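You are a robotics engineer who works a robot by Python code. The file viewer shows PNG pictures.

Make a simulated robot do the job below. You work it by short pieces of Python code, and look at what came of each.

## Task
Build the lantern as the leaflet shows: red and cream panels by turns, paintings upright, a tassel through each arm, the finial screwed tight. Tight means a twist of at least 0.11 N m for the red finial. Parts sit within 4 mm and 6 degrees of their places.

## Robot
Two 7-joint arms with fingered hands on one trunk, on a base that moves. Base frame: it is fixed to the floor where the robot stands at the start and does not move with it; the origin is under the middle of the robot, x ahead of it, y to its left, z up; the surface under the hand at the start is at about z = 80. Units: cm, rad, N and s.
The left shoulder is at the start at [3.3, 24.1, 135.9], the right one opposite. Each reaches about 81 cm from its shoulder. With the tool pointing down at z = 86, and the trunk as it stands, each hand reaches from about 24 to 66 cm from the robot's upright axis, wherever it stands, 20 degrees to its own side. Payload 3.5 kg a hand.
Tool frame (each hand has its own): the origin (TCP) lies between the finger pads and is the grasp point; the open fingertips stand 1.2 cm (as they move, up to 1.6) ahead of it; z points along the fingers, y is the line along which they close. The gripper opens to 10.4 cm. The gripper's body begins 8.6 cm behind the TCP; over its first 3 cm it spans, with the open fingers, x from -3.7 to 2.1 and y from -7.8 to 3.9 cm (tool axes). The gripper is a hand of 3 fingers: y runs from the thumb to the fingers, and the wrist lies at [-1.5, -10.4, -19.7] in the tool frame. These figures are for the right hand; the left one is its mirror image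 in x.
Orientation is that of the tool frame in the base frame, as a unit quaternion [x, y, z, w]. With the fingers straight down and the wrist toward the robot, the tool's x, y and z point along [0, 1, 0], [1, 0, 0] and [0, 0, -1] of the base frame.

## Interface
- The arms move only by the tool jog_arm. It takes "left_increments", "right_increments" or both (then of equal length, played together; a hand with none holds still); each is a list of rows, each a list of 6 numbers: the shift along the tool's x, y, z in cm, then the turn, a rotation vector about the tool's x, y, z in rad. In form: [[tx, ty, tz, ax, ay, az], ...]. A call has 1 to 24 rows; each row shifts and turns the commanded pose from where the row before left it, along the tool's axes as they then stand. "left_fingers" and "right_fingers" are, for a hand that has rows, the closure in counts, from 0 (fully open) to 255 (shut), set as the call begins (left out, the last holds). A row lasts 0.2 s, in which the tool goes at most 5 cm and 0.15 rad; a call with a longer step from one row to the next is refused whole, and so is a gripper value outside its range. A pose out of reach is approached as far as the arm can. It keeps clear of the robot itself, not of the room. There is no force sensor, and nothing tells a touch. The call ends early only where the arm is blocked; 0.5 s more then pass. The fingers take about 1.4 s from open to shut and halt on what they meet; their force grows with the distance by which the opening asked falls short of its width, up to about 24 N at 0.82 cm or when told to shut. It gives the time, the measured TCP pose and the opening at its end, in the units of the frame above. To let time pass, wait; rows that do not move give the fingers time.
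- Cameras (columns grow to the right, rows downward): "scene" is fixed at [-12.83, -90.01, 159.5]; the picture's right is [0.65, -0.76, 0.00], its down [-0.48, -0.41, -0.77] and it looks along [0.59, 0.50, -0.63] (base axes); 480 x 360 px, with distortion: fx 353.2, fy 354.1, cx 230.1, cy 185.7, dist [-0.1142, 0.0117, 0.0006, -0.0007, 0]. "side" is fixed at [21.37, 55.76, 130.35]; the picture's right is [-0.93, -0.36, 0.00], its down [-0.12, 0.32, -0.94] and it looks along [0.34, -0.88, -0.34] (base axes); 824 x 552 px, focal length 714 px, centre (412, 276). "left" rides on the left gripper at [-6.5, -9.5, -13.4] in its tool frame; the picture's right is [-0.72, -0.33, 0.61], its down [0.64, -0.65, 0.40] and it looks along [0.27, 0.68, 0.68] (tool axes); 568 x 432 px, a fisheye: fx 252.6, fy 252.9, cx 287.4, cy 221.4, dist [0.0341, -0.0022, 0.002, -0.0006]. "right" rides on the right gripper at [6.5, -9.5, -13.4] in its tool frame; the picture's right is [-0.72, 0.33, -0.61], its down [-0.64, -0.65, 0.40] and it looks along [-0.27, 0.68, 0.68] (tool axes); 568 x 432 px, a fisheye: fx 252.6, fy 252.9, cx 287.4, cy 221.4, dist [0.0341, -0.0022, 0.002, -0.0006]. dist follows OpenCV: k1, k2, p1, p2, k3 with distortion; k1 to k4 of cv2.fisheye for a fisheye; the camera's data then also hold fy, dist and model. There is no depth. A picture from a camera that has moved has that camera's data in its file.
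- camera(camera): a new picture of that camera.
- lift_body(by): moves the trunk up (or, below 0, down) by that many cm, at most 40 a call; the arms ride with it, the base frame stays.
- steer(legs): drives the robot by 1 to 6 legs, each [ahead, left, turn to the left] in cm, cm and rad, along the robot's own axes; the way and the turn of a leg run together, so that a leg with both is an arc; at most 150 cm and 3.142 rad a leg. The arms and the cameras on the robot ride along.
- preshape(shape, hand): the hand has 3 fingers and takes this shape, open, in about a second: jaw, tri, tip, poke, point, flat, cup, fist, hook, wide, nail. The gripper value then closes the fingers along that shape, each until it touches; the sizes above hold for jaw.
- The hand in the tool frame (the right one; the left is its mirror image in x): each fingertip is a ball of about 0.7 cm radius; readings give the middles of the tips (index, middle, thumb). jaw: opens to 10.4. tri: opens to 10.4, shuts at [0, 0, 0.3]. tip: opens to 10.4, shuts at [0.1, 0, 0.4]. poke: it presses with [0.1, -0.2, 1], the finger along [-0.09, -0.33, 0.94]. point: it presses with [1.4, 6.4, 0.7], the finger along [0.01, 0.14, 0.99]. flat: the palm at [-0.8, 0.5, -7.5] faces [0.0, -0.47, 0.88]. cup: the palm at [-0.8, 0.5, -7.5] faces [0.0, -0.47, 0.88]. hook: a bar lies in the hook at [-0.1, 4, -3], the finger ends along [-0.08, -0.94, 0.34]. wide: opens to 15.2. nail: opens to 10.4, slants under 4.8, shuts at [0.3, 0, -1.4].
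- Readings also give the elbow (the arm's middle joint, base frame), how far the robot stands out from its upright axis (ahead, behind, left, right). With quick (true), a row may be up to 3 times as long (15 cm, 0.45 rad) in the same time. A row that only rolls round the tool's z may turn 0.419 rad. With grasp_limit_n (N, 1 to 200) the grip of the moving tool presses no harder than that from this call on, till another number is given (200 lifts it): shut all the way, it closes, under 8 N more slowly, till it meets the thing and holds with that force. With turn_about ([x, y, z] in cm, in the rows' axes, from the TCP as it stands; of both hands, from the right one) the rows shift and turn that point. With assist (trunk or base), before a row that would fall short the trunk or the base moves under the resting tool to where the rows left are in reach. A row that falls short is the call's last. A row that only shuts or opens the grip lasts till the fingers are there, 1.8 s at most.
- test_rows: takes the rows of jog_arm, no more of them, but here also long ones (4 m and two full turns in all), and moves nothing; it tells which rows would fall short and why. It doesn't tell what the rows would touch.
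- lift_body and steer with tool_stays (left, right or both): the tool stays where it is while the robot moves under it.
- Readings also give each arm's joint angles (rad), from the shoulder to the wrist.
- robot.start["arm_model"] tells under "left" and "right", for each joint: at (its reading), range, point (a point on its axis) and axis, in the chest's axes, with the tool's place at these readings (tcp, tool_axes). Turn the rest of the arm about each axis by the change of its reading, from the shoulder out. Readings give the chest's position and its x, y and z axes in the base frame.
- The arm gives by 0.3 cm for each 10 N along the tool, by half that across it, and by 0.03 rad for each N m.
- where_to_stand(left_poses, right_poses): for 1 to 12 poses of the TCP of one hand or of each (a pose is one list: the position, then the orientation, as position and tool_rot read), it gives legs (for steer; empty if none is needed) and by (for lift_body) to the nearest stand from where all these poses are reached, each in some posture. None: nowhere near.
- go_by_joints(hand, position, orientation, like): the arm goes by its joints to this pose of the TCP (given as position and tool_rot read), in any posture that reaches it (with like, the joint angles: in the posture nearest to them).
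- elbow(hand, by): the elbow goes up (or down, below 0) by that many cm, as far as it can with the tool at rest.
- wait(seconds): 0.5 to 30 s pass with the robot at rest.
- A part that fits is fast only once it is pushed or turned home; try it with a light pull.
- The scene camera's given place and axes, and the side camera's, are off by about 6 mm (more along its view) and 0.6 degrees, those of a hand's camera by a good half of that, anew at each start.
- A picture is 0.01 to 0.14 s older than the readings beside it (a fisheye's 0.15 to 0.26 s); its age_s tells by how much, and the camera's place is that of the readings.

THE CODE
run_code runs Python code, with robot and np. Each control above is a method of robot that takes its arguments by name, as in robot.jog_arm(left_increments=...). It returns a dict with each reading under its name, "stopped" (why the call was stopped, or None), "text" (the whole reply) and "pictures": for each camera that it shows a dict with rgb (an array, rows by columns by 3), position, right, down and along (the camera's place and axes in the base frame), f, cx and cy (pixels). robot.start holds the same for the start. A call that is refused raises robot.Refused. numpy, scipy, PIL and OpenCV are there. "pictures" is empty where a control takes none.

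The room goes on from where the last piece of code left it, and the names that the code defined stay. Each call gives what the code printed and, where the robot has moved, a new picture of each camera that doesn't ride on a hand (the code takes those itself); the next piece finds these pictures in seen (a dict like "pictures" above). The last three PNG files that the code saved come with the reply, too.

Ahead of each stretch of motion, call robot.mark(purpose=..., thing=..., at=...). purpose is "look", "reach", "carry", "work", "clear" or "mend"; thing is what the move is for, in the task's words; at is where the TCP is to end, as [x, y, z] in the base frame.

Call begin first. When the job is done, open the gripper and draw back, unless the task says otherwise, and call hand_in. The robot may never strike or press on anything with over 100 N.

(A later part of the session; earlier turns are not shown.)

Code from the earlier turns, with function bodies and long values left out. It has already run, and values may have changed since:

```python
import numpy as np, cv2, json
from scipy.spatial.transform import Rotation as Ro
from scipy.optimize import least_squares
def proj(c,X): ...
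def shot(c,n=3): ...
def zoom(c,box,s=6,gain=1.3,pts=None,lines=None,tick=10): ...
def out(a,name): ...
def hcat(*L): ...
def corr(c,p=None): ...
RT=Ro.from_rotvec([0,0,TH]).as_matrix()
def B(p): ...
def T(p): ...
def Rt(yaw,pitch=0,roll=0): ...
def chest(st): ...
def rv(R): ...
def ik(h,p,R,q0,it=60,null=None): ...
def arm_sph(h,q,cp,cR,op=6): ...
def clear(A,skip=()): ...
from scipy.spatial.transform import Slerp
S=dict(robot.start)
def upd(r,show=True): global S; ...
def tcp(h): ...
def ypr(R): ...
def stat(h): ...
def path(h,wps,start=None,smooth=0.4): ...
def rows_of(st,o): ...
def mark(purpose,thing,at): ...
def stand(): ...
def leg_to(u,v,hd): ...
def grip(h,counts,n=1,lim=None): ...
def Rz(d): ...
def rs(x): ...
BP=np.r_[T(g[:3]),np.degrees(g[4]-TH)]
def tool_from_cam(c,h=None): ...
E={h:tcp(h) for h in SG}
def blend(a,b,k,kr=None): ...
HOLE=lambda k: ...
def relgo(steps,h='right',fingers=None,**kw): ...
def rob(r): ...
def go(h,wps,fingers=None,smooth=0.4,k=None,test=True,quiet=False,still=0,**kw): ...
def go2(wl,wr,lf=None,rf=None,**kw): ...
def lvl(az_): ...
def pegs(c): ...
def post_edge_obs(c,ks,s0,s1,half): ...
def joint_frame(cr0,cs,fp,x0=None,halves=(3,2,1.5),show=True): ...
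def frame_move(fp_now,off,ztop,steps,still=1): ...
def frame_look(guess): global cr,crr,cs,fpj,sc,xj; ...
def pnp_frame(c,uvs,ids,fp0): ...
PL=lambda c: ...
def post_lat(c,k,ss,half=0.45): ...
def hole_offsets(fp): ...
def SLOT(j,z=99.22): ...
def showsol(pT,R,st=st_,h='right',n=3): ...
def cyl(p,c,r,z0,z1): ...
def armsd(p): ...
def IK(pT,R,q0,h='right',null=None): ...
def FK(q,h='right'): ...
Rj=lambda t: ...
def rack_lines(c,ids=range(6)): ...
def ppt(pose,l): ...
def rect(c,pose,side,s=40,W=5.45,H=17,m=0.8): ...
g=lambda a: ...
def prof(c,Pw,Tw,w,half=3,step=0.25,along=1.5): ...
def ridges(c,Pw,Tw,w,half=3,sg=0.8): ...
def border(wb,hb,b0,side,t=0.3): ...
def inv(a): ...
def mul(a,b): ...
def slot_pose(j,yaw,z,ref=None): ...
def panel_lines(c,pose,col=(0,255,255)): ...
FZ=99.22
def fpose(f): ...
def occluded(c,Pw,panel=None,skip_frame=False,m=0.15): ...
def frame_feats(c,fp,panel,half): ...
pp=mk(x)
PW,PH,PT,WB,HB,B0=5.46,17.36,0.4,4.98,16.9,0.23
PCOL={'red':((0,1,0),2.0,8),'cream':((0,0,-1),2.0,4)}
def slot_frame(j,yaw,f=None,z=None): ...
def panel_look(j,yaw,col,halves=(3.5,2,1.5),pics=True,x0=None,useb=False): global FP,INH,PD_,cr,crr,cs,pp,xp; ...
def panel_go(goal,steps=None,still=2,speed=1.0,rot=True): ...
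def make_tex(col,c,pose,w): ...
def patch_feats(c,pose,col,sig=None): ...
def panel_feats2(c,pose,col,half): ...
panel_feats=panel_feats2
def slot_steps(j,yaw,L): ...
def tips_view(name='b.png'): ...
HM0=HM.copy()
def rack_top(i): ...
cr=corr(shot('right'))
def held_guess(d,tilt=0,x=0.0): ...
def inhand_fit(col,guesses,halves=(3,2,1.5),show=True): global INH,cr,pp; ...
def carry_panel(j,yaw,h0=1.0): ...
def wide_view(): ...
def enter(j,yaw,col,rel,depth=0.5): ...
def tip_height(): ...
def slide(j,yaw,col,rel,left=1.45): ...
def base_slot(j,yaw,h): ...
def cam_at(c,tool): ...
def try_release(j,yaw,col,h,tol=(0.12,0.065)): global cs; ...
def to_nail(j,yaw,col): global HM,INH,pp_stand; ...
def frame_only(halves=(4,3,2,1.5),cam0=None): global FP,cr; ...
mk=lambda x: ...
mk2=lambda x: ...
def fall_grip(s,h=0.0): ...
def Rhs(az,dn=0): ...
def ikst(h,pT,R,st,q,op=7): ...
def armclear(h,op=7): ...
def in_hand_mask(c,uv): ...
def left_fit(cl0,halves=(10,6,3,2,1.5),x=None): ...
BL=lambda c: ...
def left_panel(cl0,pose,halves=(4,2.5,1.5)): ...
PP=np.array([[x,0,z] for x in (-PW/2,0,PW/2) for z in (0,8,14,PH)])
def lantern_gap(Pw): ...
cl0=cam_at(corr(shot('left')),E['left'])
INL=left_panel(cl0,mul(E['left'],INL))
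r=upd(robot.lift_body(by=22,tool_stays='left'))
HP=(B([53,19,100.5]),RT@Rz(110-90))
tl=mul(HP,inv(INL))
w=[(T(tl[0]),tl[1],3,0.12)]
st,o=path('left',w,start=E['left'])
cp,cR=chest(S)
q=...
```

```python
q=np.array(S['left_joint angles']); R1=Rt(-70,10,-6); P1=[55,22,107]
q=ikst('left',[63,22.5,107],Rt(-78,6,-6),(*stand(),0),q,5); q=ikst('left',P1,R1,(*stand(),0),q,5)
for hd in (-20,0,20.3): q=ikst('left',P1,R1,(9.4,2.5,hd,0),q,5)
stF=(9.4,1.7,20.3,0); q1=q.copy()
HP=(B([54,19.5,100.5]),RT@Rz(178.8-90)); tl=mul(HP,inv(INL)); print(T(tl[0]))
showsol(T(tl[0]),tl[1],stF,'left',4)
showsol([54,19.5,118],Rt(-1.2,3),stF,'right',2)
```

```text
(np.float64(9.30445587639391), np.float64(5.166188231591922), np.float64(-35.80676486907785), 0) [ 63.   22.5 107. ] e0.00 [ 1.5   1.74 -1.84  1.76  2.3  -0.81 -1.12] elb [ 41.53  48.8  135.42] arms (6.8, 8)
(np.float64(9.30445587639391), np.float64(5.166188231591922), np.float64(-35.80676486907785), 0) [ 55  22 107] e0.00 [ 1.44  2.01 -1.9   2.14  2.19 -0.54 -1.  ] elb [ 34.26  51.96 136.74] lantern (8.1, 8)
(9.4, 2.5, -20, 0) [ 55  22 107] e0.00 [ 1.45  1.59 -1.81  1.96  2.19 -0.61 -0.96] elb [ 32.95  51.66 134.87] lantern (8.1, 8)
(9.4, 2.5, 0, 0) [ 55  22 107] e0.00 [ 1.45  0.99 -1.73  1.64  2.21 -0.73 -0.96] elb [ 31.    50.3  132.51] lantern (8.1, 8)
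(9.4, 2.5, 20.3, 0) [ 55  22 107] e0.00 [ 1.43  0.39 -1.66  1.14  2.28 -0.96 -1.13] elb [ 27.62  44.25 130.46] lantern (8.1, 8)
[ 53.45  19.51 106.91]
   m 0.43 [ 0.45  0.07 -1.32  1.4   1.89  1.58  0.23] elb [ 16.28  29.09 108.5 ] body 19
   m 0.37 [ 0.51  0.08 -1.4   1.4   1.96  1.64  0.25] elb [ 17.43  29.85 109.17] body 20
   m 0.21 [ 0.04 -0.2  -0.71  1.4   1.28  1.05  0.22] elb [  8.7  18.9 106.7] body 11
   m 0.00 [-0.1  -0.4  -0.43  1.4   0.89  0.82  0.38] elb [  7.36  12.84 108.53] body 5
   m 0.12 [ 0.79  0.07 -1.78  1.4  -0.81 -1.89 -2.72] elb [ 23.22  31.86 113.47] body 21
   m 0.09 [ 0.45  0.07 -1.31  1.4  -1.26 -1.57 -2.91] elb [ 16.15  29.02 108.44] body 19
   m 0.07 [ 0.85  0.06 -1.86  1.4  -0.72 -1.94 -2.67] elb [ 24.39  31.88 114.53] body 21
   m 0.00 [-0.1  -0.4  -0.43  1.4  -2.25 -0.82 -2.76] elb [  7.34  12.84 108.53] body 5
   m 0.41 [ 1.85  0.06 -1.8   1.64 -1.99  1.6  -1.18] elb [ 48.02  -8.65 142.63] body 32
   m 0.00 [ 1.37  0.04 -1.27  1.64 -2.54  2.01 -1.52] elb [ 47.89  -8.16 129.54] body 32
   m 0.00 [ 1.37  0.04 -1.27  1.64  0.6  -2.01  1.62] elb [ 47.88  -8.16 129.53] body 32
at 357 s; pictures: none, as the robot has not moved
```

```python
HP=(B([53,18,100.5]),RT@Rz(110-90)); tl=mul(HP,inv(INL))
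for st_ in ((*stand(),0),stF):
    print(st_); showsol(T(tl[0]),tl[1],st_,'left',3)
showsol([53,18,118],Rt(110,3),stF,'right',2)
```

```text
(np.float64(9.30445587639391), np.float64(5.166188231591922), np.float64(-35.80676486907785), 0)
   m 0.43 [-0.18  1.32 -1.24  2.01  1.59  1.58  1.  ] elb [ 41.61  46.75 125.95] body 33
   m 0.31 [-0.84  1.09 -0.39  2.01  1.39  1.24  1.03] elb [ 33.4   49.85 124.4 ] body 33
   m 0.24 [ 0.52  1.31 -2.04  2.01  1.69  1.77  1.01] elb [ 45.47  43.86 126.26] body 33
   m 0.20 [-0.96  0.57  0.09  2.01 -2.24 -0.72 -1.83] elb [ 19.7   47.72 119.76] body 33
   m 0.20 [-0.96  0.58  0.08  2.01 -2.23 -0.73 -1.84] elb [ 19.89  47.82 119.84] body 33
   m 0.19 [-0.96  0.81 -0.08  2.01 -1.98 -0.94 -2.01] elb [ 25.63  49.82 122.11] body 33
(9.4, 1.7, 20.3, 0)
   m 1.02 [ 0.77  0.62 -1.52  1.49  1.15  0.58  1.45] elb [ 15.38  45.65 116.57] body 35
   m 1.01 [ 0.69  0.61 -1.4   1.49  1.02  0.51  1.51] elb [ 14.23  45.06 115.36] body 35
   m 1.01 [ 0.66  0.6  -1.35  1.49  0.97  0.49  1.54] elb [ 13.81  44.79 114.9 ] body 35
   m 0.92 [ 0.81  0.62 -1.57  1.5  -1.95 -0.6  -1.72] elb [ 15.87  45.86 117.1 ] body 35
   m 0.54 [ 0.13  0.14 -0.31  1.5   1.96 -0.6  -0.09] elb [  8.02  30.34 106.32] body 22
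   m 0.50 [ 0.58  0.58 -1.21  1.5  -2.37 -0.43 -1.48] elb [ 12.61  43.84 113.55] body 35
   m 0.52 [ 1.95  0.36 -2.05  1.48 -0.65  0.73  2.25] elb [ 49.63 -17.8  144.51] body 38
   m 0.50 [ 1.66  0.43 -1.6   1.48 -1.13  0.97  2.5 ] elb [ 50.91 -19.23 137.24] body 39
   m 0.82 [ 1.5   0.42 -1.37  1.48  1.82 -1.11 -0.58] elb [ 50.83 -18.95 133.45] body 39
   m 0.69 [ 1.77  0.42 -1.77  1.48  2.17 -0.87 -0.71] elb [ 50.65 -19.   140.05] body 39
at 357 s; pictures: none, as the robot has not moved
```

```python
r=go('left',[([57,21,107],Rt(-75,8,-7),3.2)],k=0.2)
r=upd(robot.steer(legs=[leg_to(9.3,1.7,20)],tool_stays='left')); print(stand(),r['text'][-60:]); stat('left'); stat('right')
```

```text
left t=358.9 aim [ 57.  21. 107.] read-aim [-0.   -0.27  0.13] [-0.02 -0.44  0.31] w 4.99 q [ 1.41  1.9  -1.82  2.05  2.23 -0.63 -1.02] elb [ 37.69  50.41 136.38]
[ 9.22  1.37 19.54]  -0.0377], [-0.0814, 0.9967, 0.0], [0.0376, 0.0031, 0.9993]]
left t=367.5 T [ 56.93  20.3  107.04] ypr [-74.97   8.03  -6.79] w 4.97 q [ 1.44  0.25 -1.65  0.89  2.32 -1.12 -1.24] elb [ 30.48  39.76 130.68]
right t=367.5 T [ 59.77  -5.09 116.18] ypr [73.9   4.97  0.07] w 1.42 q [ 0.81  0.98 -0.56  1.94  1.45 -1.27 -0.25] elb [ 41.88 -37.9  124.86]
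at 368 s; pictures: scene, side
```

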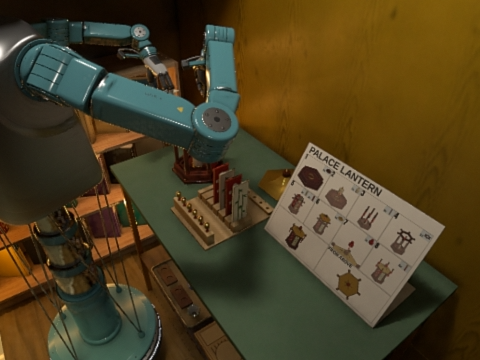

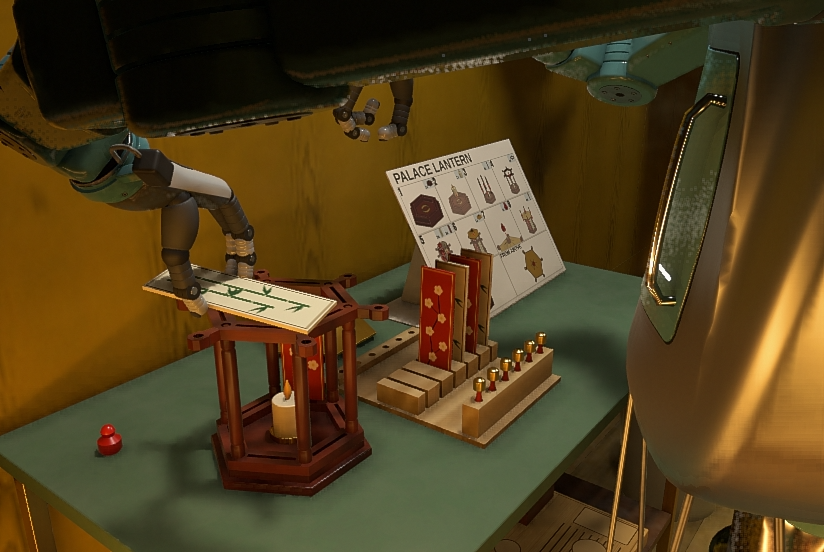

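```python
E['left']=tcp('left'); E['right']=tcp('right')
r=upd(robot.preshape(shape='jaw',hand='right')); HM=HM0
HP=(B([53,18,100.6]),RT@Rz(110-90)); tl=mul(HP,inv(INL))
w=[(T(tl[0]),tl[1],3,0.115)]
st,o=path('left',w,start=E['left']); cp,cR=chest(S); q=np.array(S['left_joint angles']); q0=q.copy(); qg=np.array([0.13,0.14,-0.31,1.5,1.96,-0.6,-0.09]); mg=9
for i,(p,R) in enumerate(o):
    q,e=ik('left',cR.T@(p-cp),cR.T@R,q,null=q0+(qg-q0)*(i+1)/len(o)); A=arm_sph('left',q,cp,cR,5); c=clear(A,('table',)); k=min(c,key=lambda k:c[k][0]); mg=min(mg,lantern_gap(ppt(mul((p,R),INL),PP)),c[k][0])
print(len(o),q,e,mg); assert mg>2 and e<0.1
r=go2(w,[([55,10,123.5],Rt(108,3),1.2,0.04)],rf=208)
cl0=corr(shot('left')); cs=corr(shot('side')); crr=corr(shot('right'))
INL=left_panel(cl0,mul(tool_from_cam(cl0),INL)); pw=mul(tool_from_cam(cl0),INL); print(T(pw[0]),T(pw[1].T))
out(zoom(crr,(100,120,400,400),3,1.6,lines=panel_lines(crr,pw)),'a.png'); out(zoom(cs,(150,60,450,380),3,1.6,lines=panel_lines(cs,pw)),'b.png')
```

```text
21 [ 0.12  0.15 -0.31  1.51  1.96 -0.59 -0.08] 7.489718414163056e-14 4.19099013389797
left t=373.7 T [ 52.8   18.66 106.94] ypr [ 22.29  -1.91 -99.02] w 4.97 q [ 0.21  0.34 -0.56  1.51  2.44 -0.41 -0.36] elb [  8.62  36.16 107.97]
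right t=373.7 T [ 55.01   9.98 123.56] ypr [107.99   2.99   0.15] w 1.84 q [ 1.24  0.45 -0.77  1.59  1.59 -1.59 -0.52] elb [ 49.32 -21.53 127.54]
57 0.12341268685073396 grip point in panel [0.   0.62 6.43] panel axes in tool [[-0.021, 0.999, 0.045], [-0.163, 0.041, -0.986], [-0.986, -0.028, 0.162]]
[ 53.01  18.12 100.58] [[ 0.94  0.34 -0.  ]
 [-0.34  0.94  0.01]
 [ 0.01 -0.01  1.  ]]
at 374 s; pictures: scene, side, a.png, b.png
```

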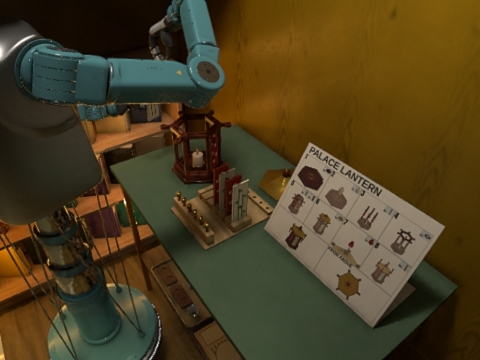

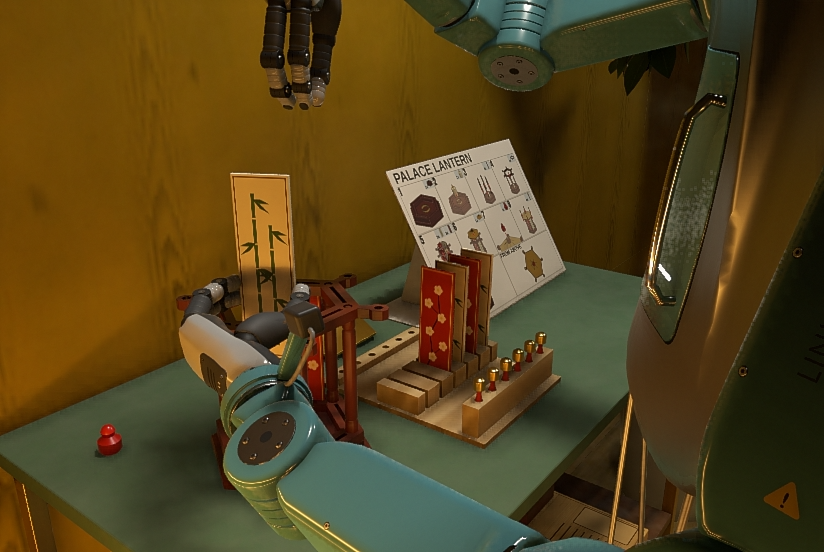

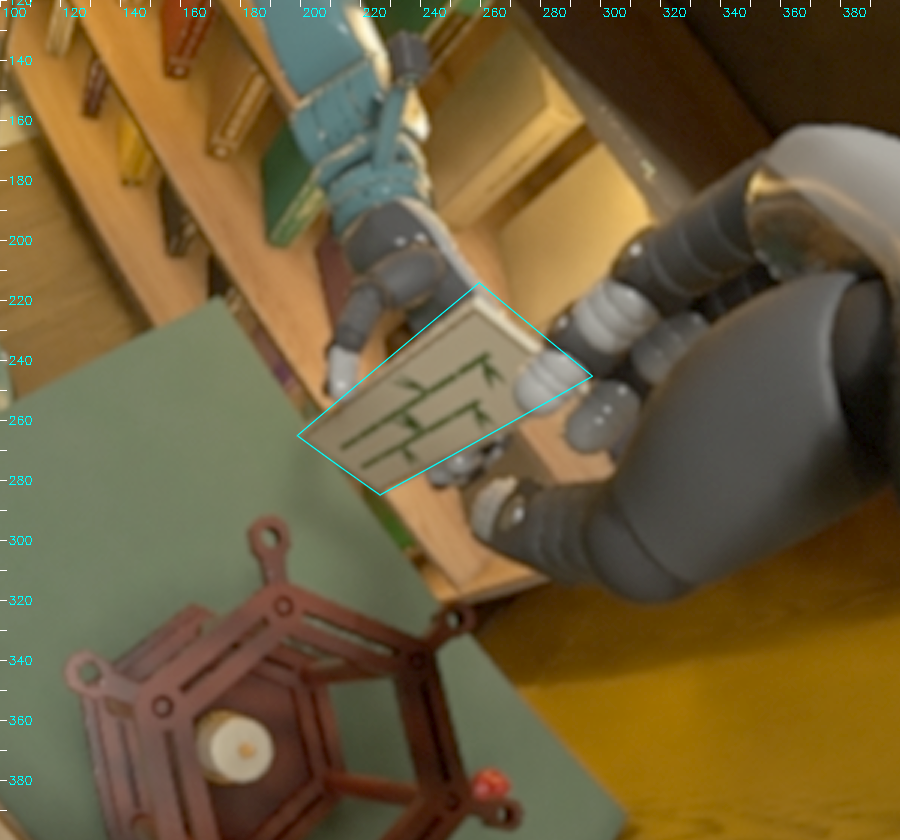

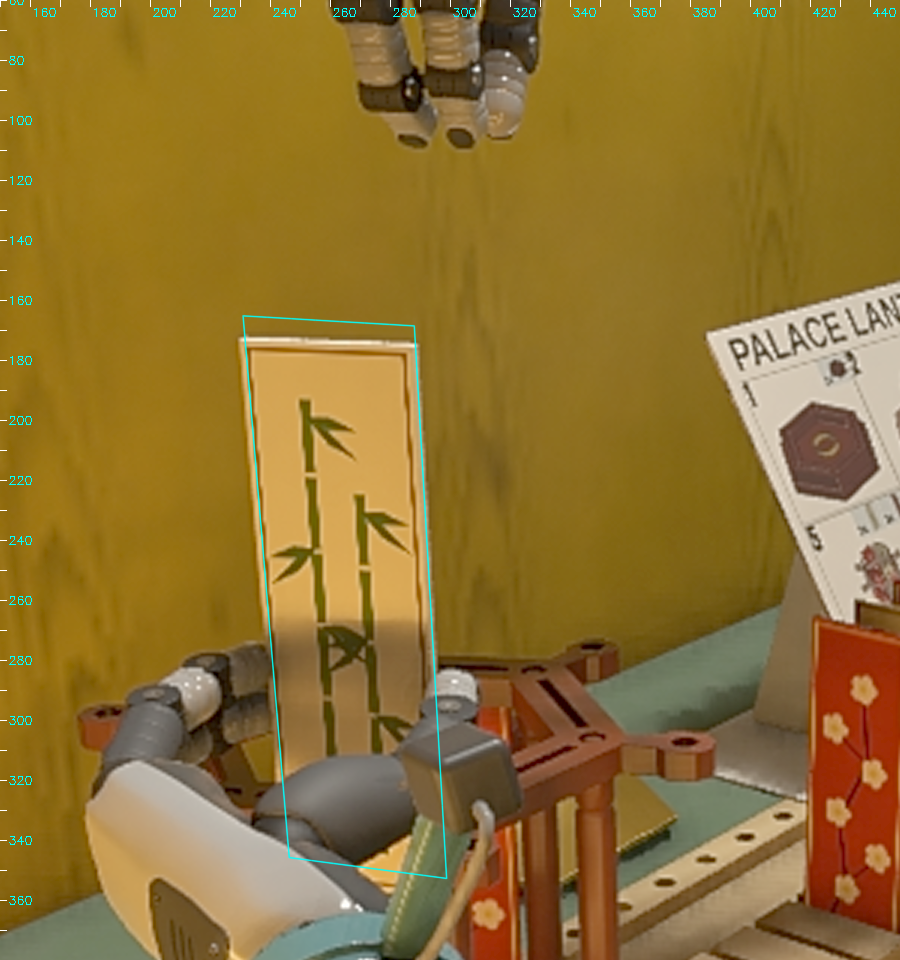

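```python
def free_panel_fit(pose,col,halves=(5,3,2,1.5),zmin_side=7.5,top=True,sg=(.2,.008)):
    global cr,pp
    x=np.zeros(12); SGx=np.array([sg[0]]*3+[sg[1]]*3+[.6]*3+[.04]*3); cam=lambda x:corr(crr,x[:6])
    pan=lambda x:(pose[0]+x[6:9],Ro.from_rotvec(x[9:]).as_matrix()@pose[1])
    for half in halves:
        p_=pan(x); d0=panel_feats(cam(x),p_,col,min(half,3))
        ol=(cs['position']-p_[0])@p_[1]; side=1 if ol[1]>0 else -1; P_,Tm=border(WB,HB,B0,side,PT); e,n,b=ridges(cs,ppt(p_,P_),Tm@p_[1].T,PCOL[col][0],half)
        ok=(b>PCOL[col][2])&(P_[:,2]>zmin_side)&(top|(P_[:,2]<14.6)); d1=patch_feats(cs,p_,col); k=d1[0][:,2]>zmin_side+1
        d1=[np.vstack([a[ok],b_[k]]) for a,b_ in zip((P_,e,n),d1)]
        def f(x):
            f.r=[((proj(cc,ppt(pan(x),d[0]))-d[1])*d[2]).sum(1) for cc,d in zip((cam(x),cs),(d0,d1))]
            return np.r_[0.6*rob(np.concatenate(f.r)/0.35),x/SGx]
        x=least_squares(f,x,x_scale=SGx).x
    f(x); cr=cam(x); pp=pan(x); print([(len(r_),round(float(np.median(np.abs(r_))),2)) for r_ in f.r],'cam',x[:3],np.degrees(x[3:6]),'top',T(ppt(pp,[0,0,PH])[0]),'axes',np.round(T(pp[1].T),3).tolist())
free_panel_fit((pw[0]-[0,0,0.7],pw[1]),'cream')
def grip_pose(pp,d,tilt=0.0,x=0.0):
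    """tool pose that has the panel's top d above the TCP"""
    return mul(pp,inv(held_guess(d,tilt,x)))
E['right']=tool_from_cam(cr); tg=grip_pose(pp,-2.2,3,-0.15); print(T(tg[0]),ypr(tg[1]))
r=go('right',[(T(tg[0])+[0,0,1],tg[1],2.6),(T(tg[0]),tg[1],1.2)],still=2,k=0)
crr=cam_at(corr(shot('right')),E['right']); cs=corr(shot('side')); free_panel_fit(pp,'cream',halves=(3,2,1.5))
print('top in tool',ppt(mul(inv(tool_from_cam(cr)),pp),[0,0,PH]))
out(hcat(zoom(cr,(150,200,330,350),4,1.6,lines=panel_lines(cr,pp)),zoom(cs,(215,110,315,260),5,1.6,lines=panel_lines(cs,pp))),'a.png')
```

```text
[(67, 0.07), (49, 0.15)] cam [-0.    0.05  0.06] [-0.12 -0.35 -0.16] top [ 53.53  17.83 117.2 ] axes [[0.932, 0.362, -0.017], [-0.361, 0.932, 0.037], [0.029, -0.028, 0.999]]
[ 53.5   17.6  119.39] [111.13   5.1    1.  ]
right t=375.6 aim [ 53.5   17.6  119.39] read-aim [0.12 0.21 0.21] [ 0.29 -0.14 -0.32] w 1.84 q [ 1.21  0.26 -0.85  1.43  1.5  -1.48 -0.6 ] elb [ 48.96 -15.98 126.51]
[(78, 0.07), (49, 0.14)] cam [-0.    0.11  0.09] [-0.16  0.22 -0.32] top [ 53.54  17.83 117.21] axes [[0.93, 0.366, -0.02], [-0.365, 0.93, 0.03], [0.03, -0.02, 0.999]]
top in tool [[0.04 0.03 2.12]]
at 376 s; pictures: scene, side, a.png
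```

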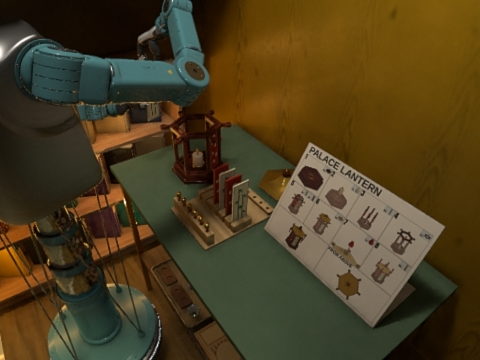

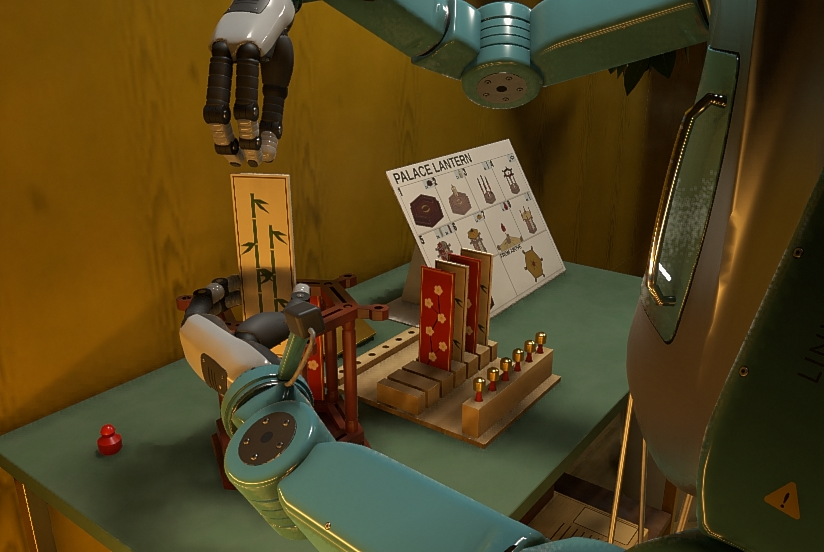

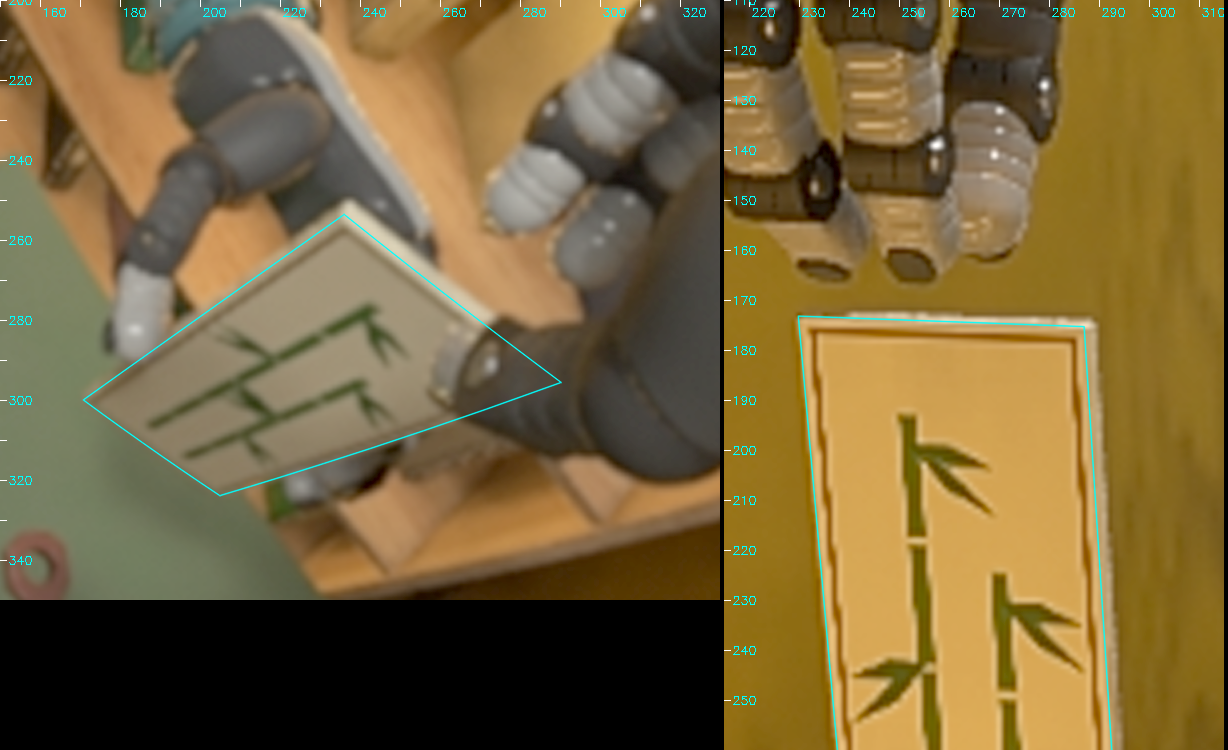

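```python
E['right']=tool_from_cam(cr); tg=grip_pose(pp,0.0,4,-0.15)
r=go('right',[(T(tg[0]),tg[1],1.2)],smooth=0.2,k=0)
r=grip('right',254,n=2,lim=200)
crr=cam_at(corr(shot('right')),E['right']); cs=corr(shot('side')); free_panel_fit(pp,'cream',halves=(3,2,1.5),top=False)
INH=mul(inv(tool_from_cam(cr)),pp); print('top in tool',ppt(INH,[0,0,PH]),np.degrees(rv(INH[1]@np.diag([-1,1,-1.]))))
out(hcat(zoom(cr,(220,210,320,310),7,1.6,lines=panel_lines(cr,pp)),zoom(cs,(215,140,305,220),9,1.6,lines=panel_lines(cs,pp))),'a.png')
```

```text
right t=376.6 aim [ 53.4   17.78 117.21] read-aim [-0.15  0.14  0.26] [ 0.52  0.18 -0.08] w 1.84 q [ 1.16  0.26 -0.85  1.44  1.49 -1.45 -0.63] elb [ 48.35 -16.1  124.82]
right t=378.1 width 0.01 [[0.48, 0.51, 0.43], [-0.99, 0.47, 0.37], [0.0, -0.87, 0.34]]
[(77, 0.05), (34, 0.08)] cam [-0.05 -0.01 -0.05] [ 0.05 -0.03 -0.  ] top [ 53.65  17.57 117.37] axes [[0.931, 0.365, -0.02], [-0.364, 0.93, 0.053], [0.038, -0.042, 0.998]]
top in tool [[-0.23 -0.24 -0.18]] [ 2.67 -0.04  0.07]
at 378 s; pictures: scene, side, a.png
```

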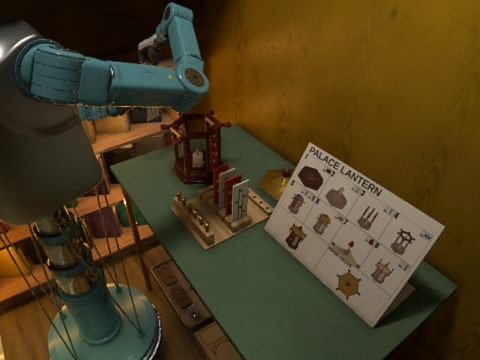

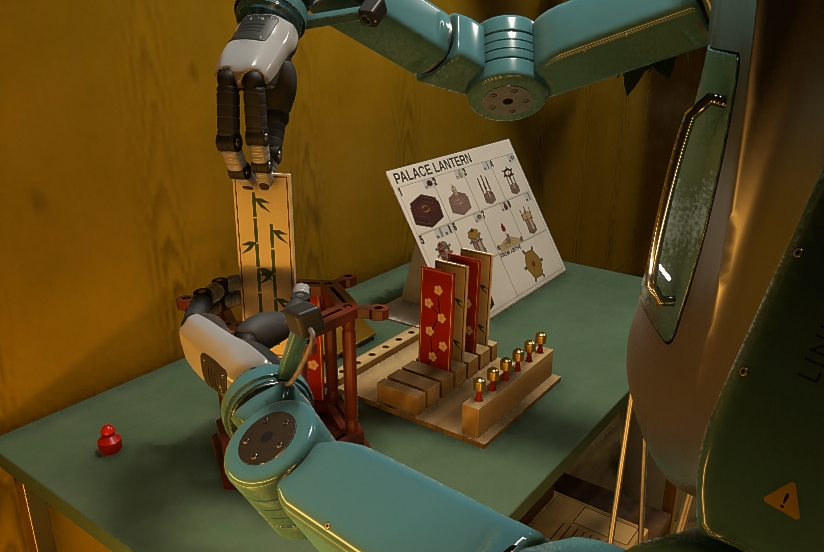

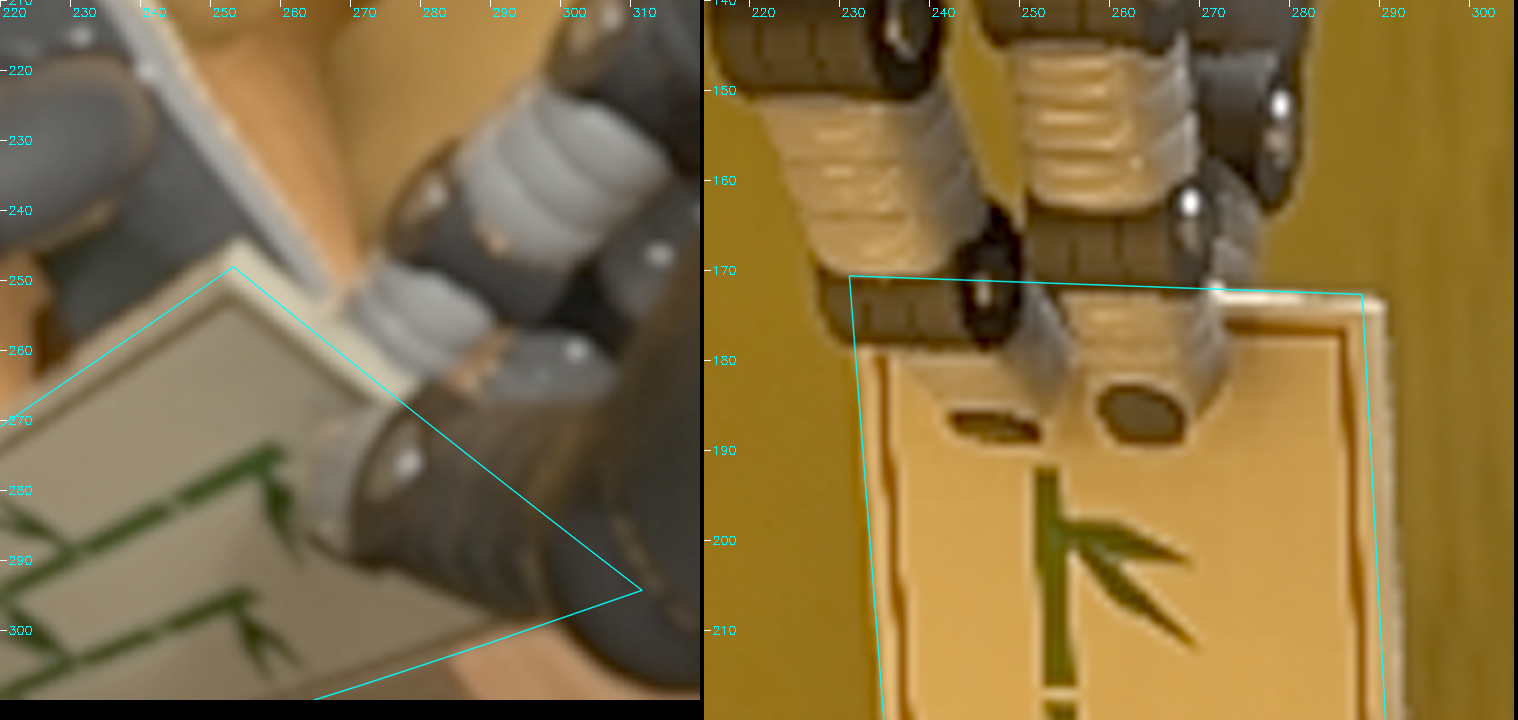

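```python
E['right']=tool_from_cam(cr); Rr=RT.T@E['right'][1]
grip('right',236,n=1)
r=relgo([Rr@[-0.03,-0.05,-0.25]])
r=grip('right',254,n=2)
crr=cam_at(corr(shot('right')),E['right']); cs=corr(shot('side')); free_panel_fit(pp,'cream',halves=(3,2,1.5),top=False)
INH=mul(inv(tool_from_cam(cr)),pp); print('top in tool',ppt(INH,[0,0,PH]),np.degrees(rv(INH[1]@np.diag([-1,1,-1.]))))
out(hcat(zoom(cr,(220,210,320,310),7,1.6,lines=panel_lines(cr,pp)),zoom(cs,(215,140,305,220),9,1.6,lines=panel_lines(cs,pp))),'a.png')
```

```text
right t=379.5 width 0.68 [[0.6, 1.03, 0.42], [-1.05, 1.15, 0.39], [-0.01, -1.24, 0.24]]
right t=380.0 aim [ 53.4   17.66 117.46] read-aim [-0.14  0.19  0.21] w 0.63 [[0.63, 1.08, 0.4], [-1.05, 1.15, 0.39], [-0.01, -1.24, 0.24]]
right t=381.3 width 0.01 [[1.06, 0.47, 0.43], [-1.13, 0.62, 0.48], [0.06, -0.78, 0.35]]
[(78, 0.05), (34, 0.09)] cam [-0.01 -0.    0.  ] [ 0.07  0.07 -0.  ] top [ 53.54  17.5  117.39] axes [[0.926, 0.377, -0.012], [-0.375, 0.925, 0.06], [0.034, -0.051, 0.998]]
top in tool [[-0.07 -0.23  0.06]] [ 2.37 -0.42 -0.64]
at 381 s; pictures: scene, side, a.png
```

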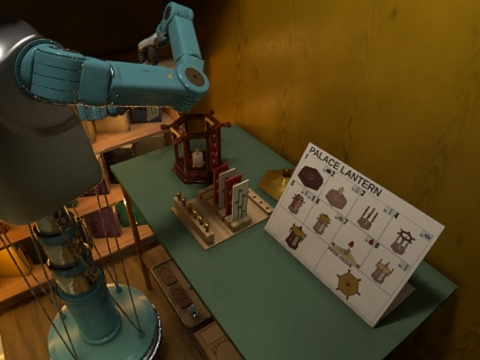

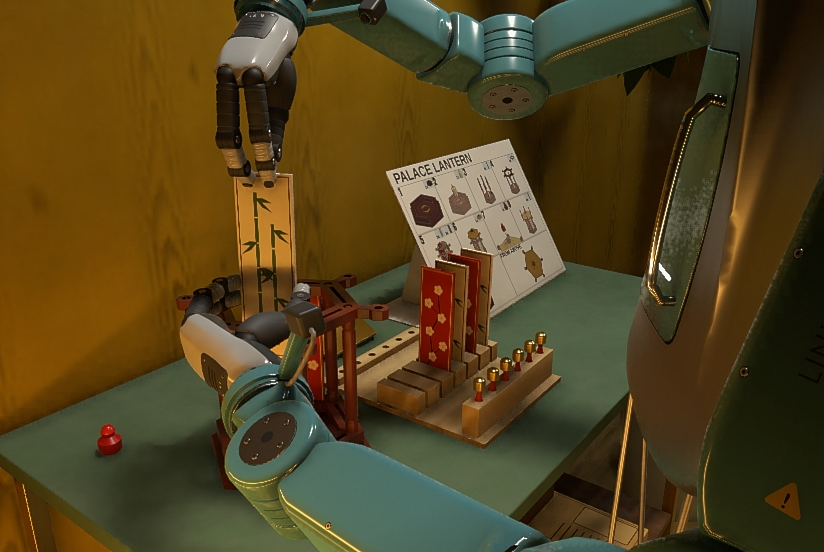

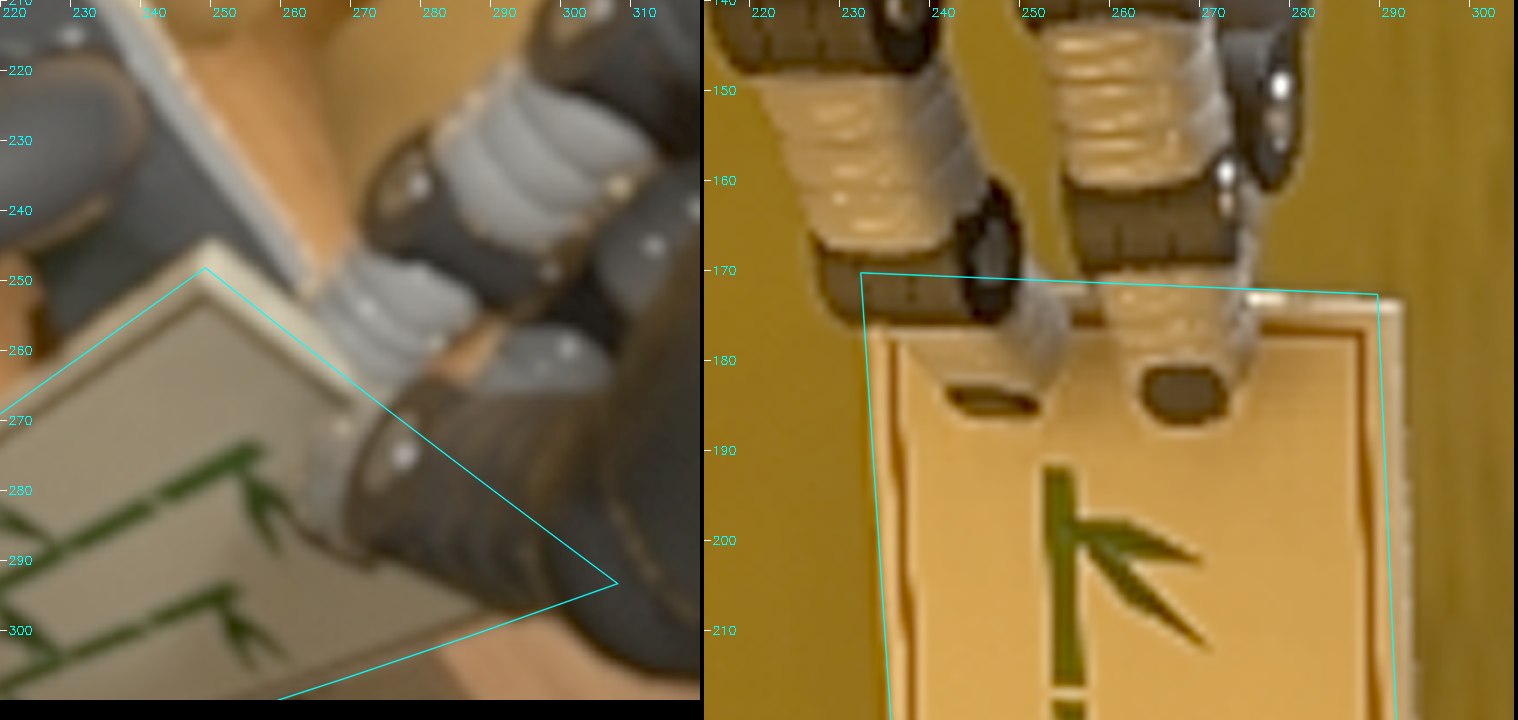

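```python
r=relgo([[0,0,0.2],[0,0,0],[0,0,0],[0,0,0]])
crr=cam_at(corr(shot('right')),E['right']); cs=corr(shot('side')); free_panel_fit(pp,'cream',halves=(3,2,1.5),top=False)
INH=mul(inv(tool_from_cam(cr)),pp); print('top in tool',ppt(INH,[0,0,PH]),np.degrees(rv(INH[1]@np.diag([-1,1,-1.]))))
out(hcat(zoom(cr,(220,210,320,310),7,1.6,lines=panel_lines(cr,pp)),zoom(cs,(215,140,305,220),9,1.6,lines=panel_lines(cs,pp))),'a.png')
```

```text
right t=382.3 aim [ 53.4   17.66 117.66] read-aim [-0.17  0.17  0.35] w 0.01 [[0.56, 0.57, 0.44], [-1.13, 0.62, 0.48], [-0.05, -0.73, 0.3]]
[(76, 0.05), (34, 0.1)] cam [0.   0.   0.02] [0.12 0.05 0.05] top [ 53.64  17.61 117.57] axes [[0.93, 0.367, -0.024], [-0.366, 0.929, 0.049], [0.04, -0.037, 0.999]]
top in tool [[-0.21 -0.19  0.08]] [ 3.06  0.16 -0.01]
at 382 s; pictures: scene, side, a.png
```

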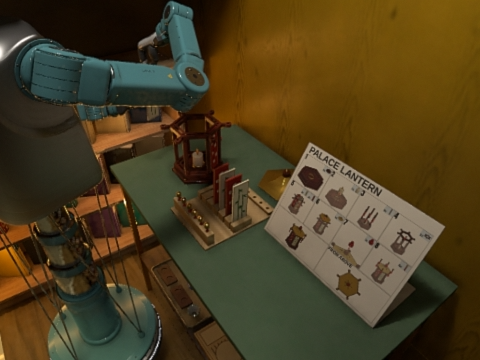

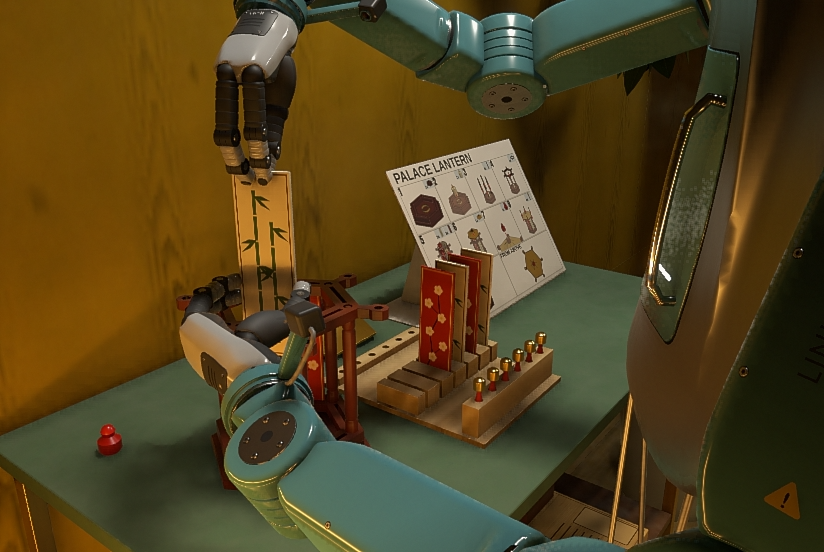

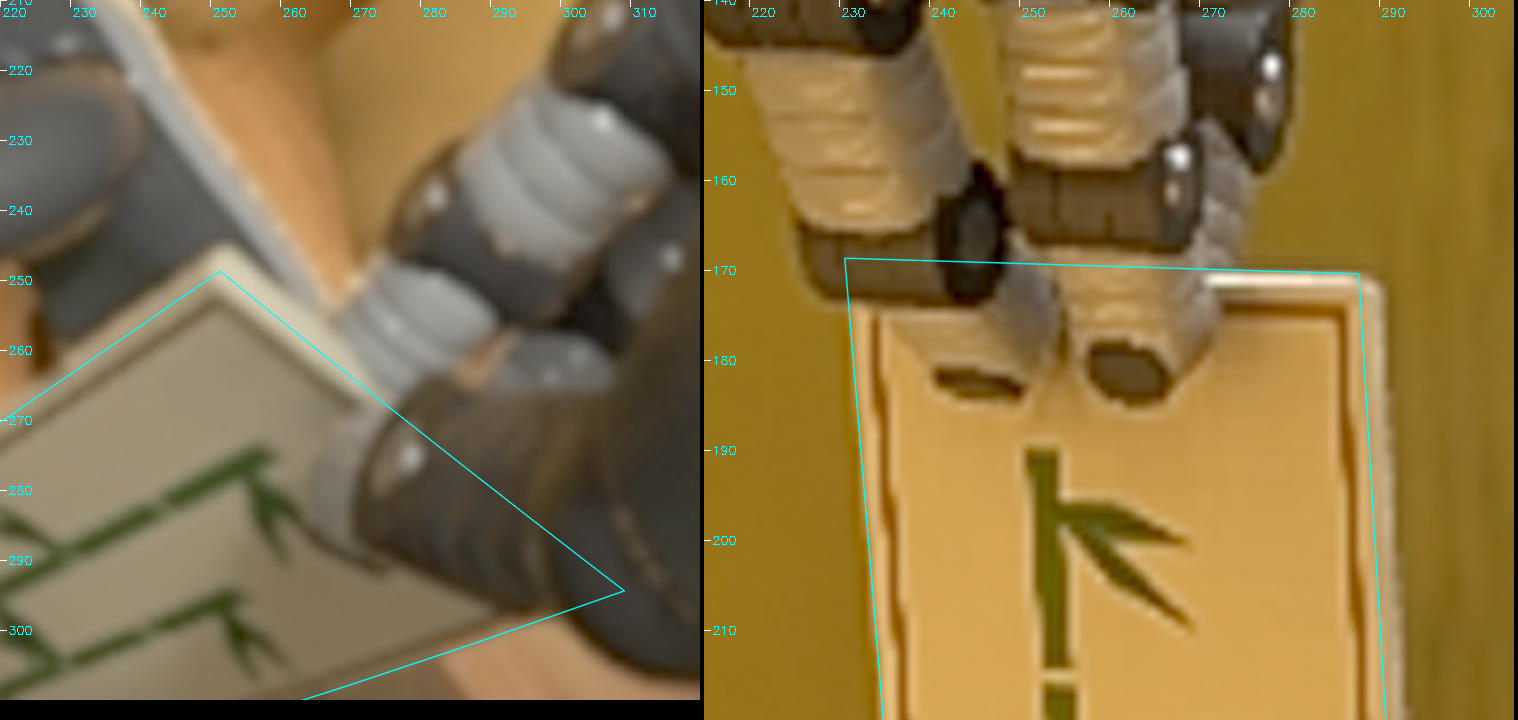

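```python
mark('clear','cream panel',[27,33,90])
grip('left',255*(1-7.6/10.36),n=1)
p=T(E['left'][0]); zl=T(E['left'][1][:,2])
r=go('left',[(p-zl*5,None,2.5),([38,32,101],Rhs(-40,8),4),([27,33,90],Rhs(-10,22),4)],k=0.2); print(S['right_fingertips'])
crr=cam_at(corr(shot('right')),E['right']); cs=corr(shot('side'))
DP=inhand_fit('cream',[held_guess(-0.1,t,-0.2) for t in (1.5,3,4.5,6,7.5)])
out(hcat(zoom(cr,(150,200,330,350),4,1.6,lines=panel_lines(cr,pp)),zoom(cs,(205,140,325,370),3,1.6,lines=panel_lines(cs,pp))),'a.png')
```

```text
left t=383.7 width 7.8 [[-0.65, 4.52, 0.41], [1.03, 4.54, 0.4], [-0.04, -4.55, 0.37]]
NOT MOVED left hand would fall short: row 12 (row 12: the arm would meet the robot's body; short by 2.2 cm and 0.087 rad; another posture of the arm reaches the last pose; with assist the robot looks for a place from which the rows are in reach)
left fingertips at the last pose, as now bent (base frame): [[37.2, 29.0, 90.4], [36.6, 29.2, 88.9], [33.1, 20.8, 89.9]]
Traceback (most recent call last):
  File "code254", line 4, in <module>
    r=go('left',[(p-zl*5,None,2.5),([38,32,101],Rhs(-40,8),4),([27,33,90],Rhs(-10,22),4)],k=0.2); print(S['right_fingertips'])
  File "code59", line 7, in go
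    if 'fall short' in t: print('NOT MOVED',t); raise RuntimeError('short')
                                                ^^^^^^^^^^^^^^^^^^^^^^^^^^^
RuntimeError: short
at 384 s; pictures: scene, side
```

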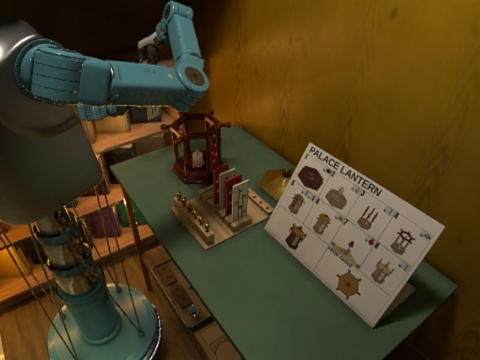

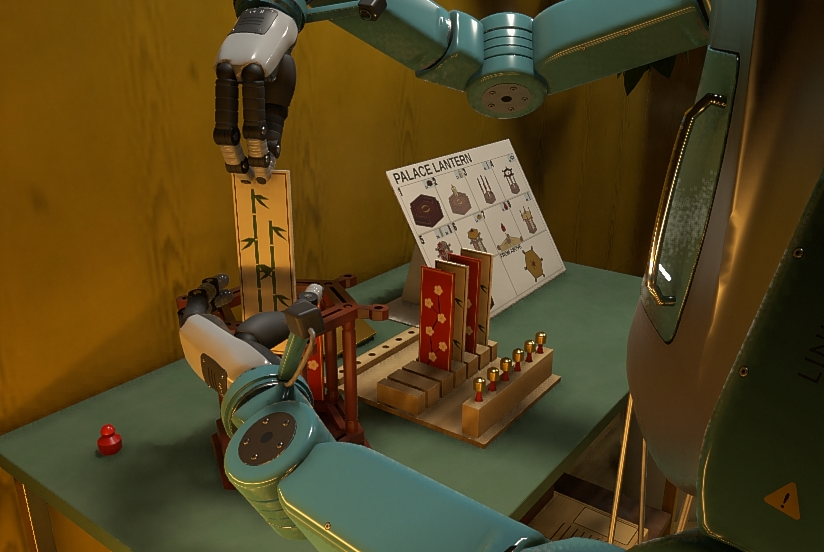

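```python
r=go('left',[(p-zl*5,None,2.5),([38,33,100],Rhs(-50,12),4),([28,35,88],Rhs(-35,30),4)],k=0.2); print(S['right_fingertips'])
crr=cam_at(corr(shot('right')),E['right']); cs=corr(shot('side'))
DP=inhand_fit('cream',[held_guess(-0.1,t,-0.2) for t in (1.5,3,4.5,6,7.5)])
out(hcat(zoom(cr,(150,200,330,350),4,1.6,lines=panel_lines(cr,pp)),zoom(cs,(205,140,325,370),3,1.6,lines=panel_lines(cs,pp))),'a.png')
```

```text
left t=386.8 aim [28. 35. 88.] read-aim [ 0.05  0.18 -0.04] [ 0.16 -0.17 -0.14] w 7.82 q [-0.66  0.31  0.05  1.77  2.23 -0.22 -0.78] elb [-14.21  28.72 112.02]
[[0.56, 0.57, 0.44], [-1.13, 0.62, 0.48], [-0.05, -0.73, 0.3]]
160 [(78, 0.05), (83, 0.1)] top in tool [-0.29 -0.17  0.09] foot [-0.35 -1.22 17.42] rot [ 3.46 -0.24  1.34]
at 387 s; pictures: scene, side, a.png
```

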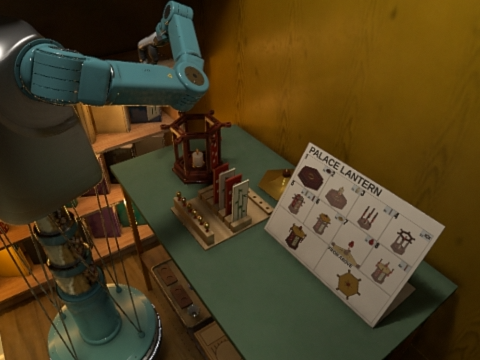

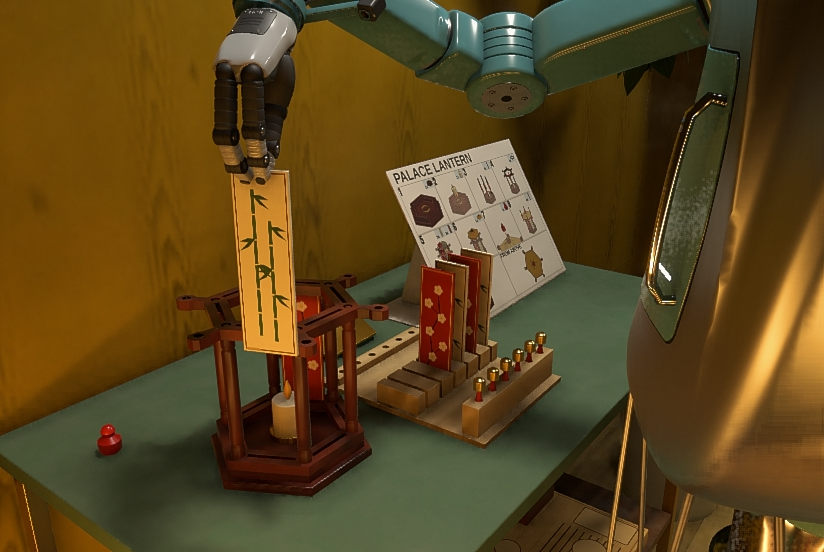

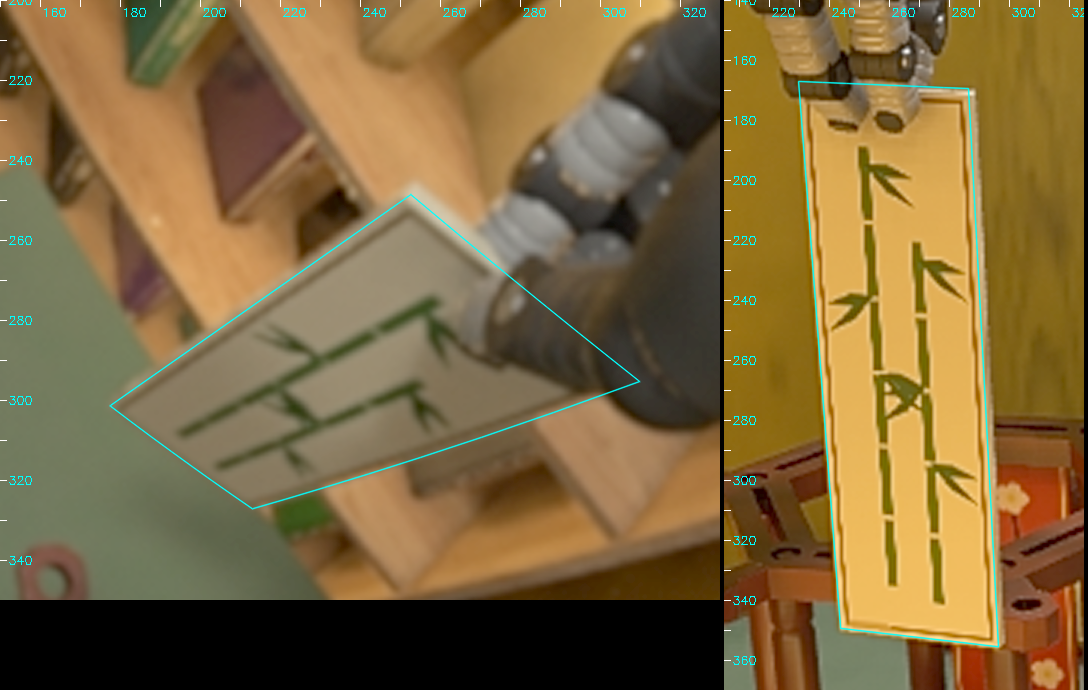

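```python
mark('carry','cream panel',SLOT(0,100.5))
E['right']=tool_from_cam(cr); tg=mul(slot_frame(0,-1.2,z=FZ+1.0),inv(INH)); pt=T(tg[0]); p=T(E['right'][0])
Rm=Slerp([0,1],Ro.from_matrix([E['right'][1],tg[1]]))(0.15).as_matrix()
r=go('right',[(p+(pt-p)*0.1+[0,0,1.3],Rm,1.5,0.11),(pt+[0,0,0.9],tg[1],2.5,0.125),(pt,tg[1],1.0)],still=2,k=0.15); print(S['right_fingertips'])
rel=panel_look(0,-1.2,'cream',halves=(5,3.5,2,1.5),kread=0.3)
```

```text
right t=391.1 aim [ 70.45   7.38 117.68] read-aim [-0.   -0.11  0.08] [-0.5   0.08 -0.18] w 0.01 q [ 1.2   0.33 -0.92  1.5   0.43 -1.73  1.06] elb [ 49.04 -18.23 126.06]
[[0.56, 0.57, 0.44], [-1.13, 0.62, 0.48], [-0.05, -0.73, 0.3]]
n/res [(91, 0.17), (140, 0.12), (76, 0.04), (81, 0.09), (20, 0.11)] cam [ 0.01 -0.18  0.23] [-0.25  0.19 -0.07] frame [ 0.04 -0.04 -0.04]
bottom vs frame slot (along,normal,up) [0.14 0.25 0.92] sd [0.03 0.03 0.02] rot [-0.17 -0.4   0.27] | crept [ 0.02 -0.02 -0.01]
at 391 s; pictures: scene, side, a.png
```

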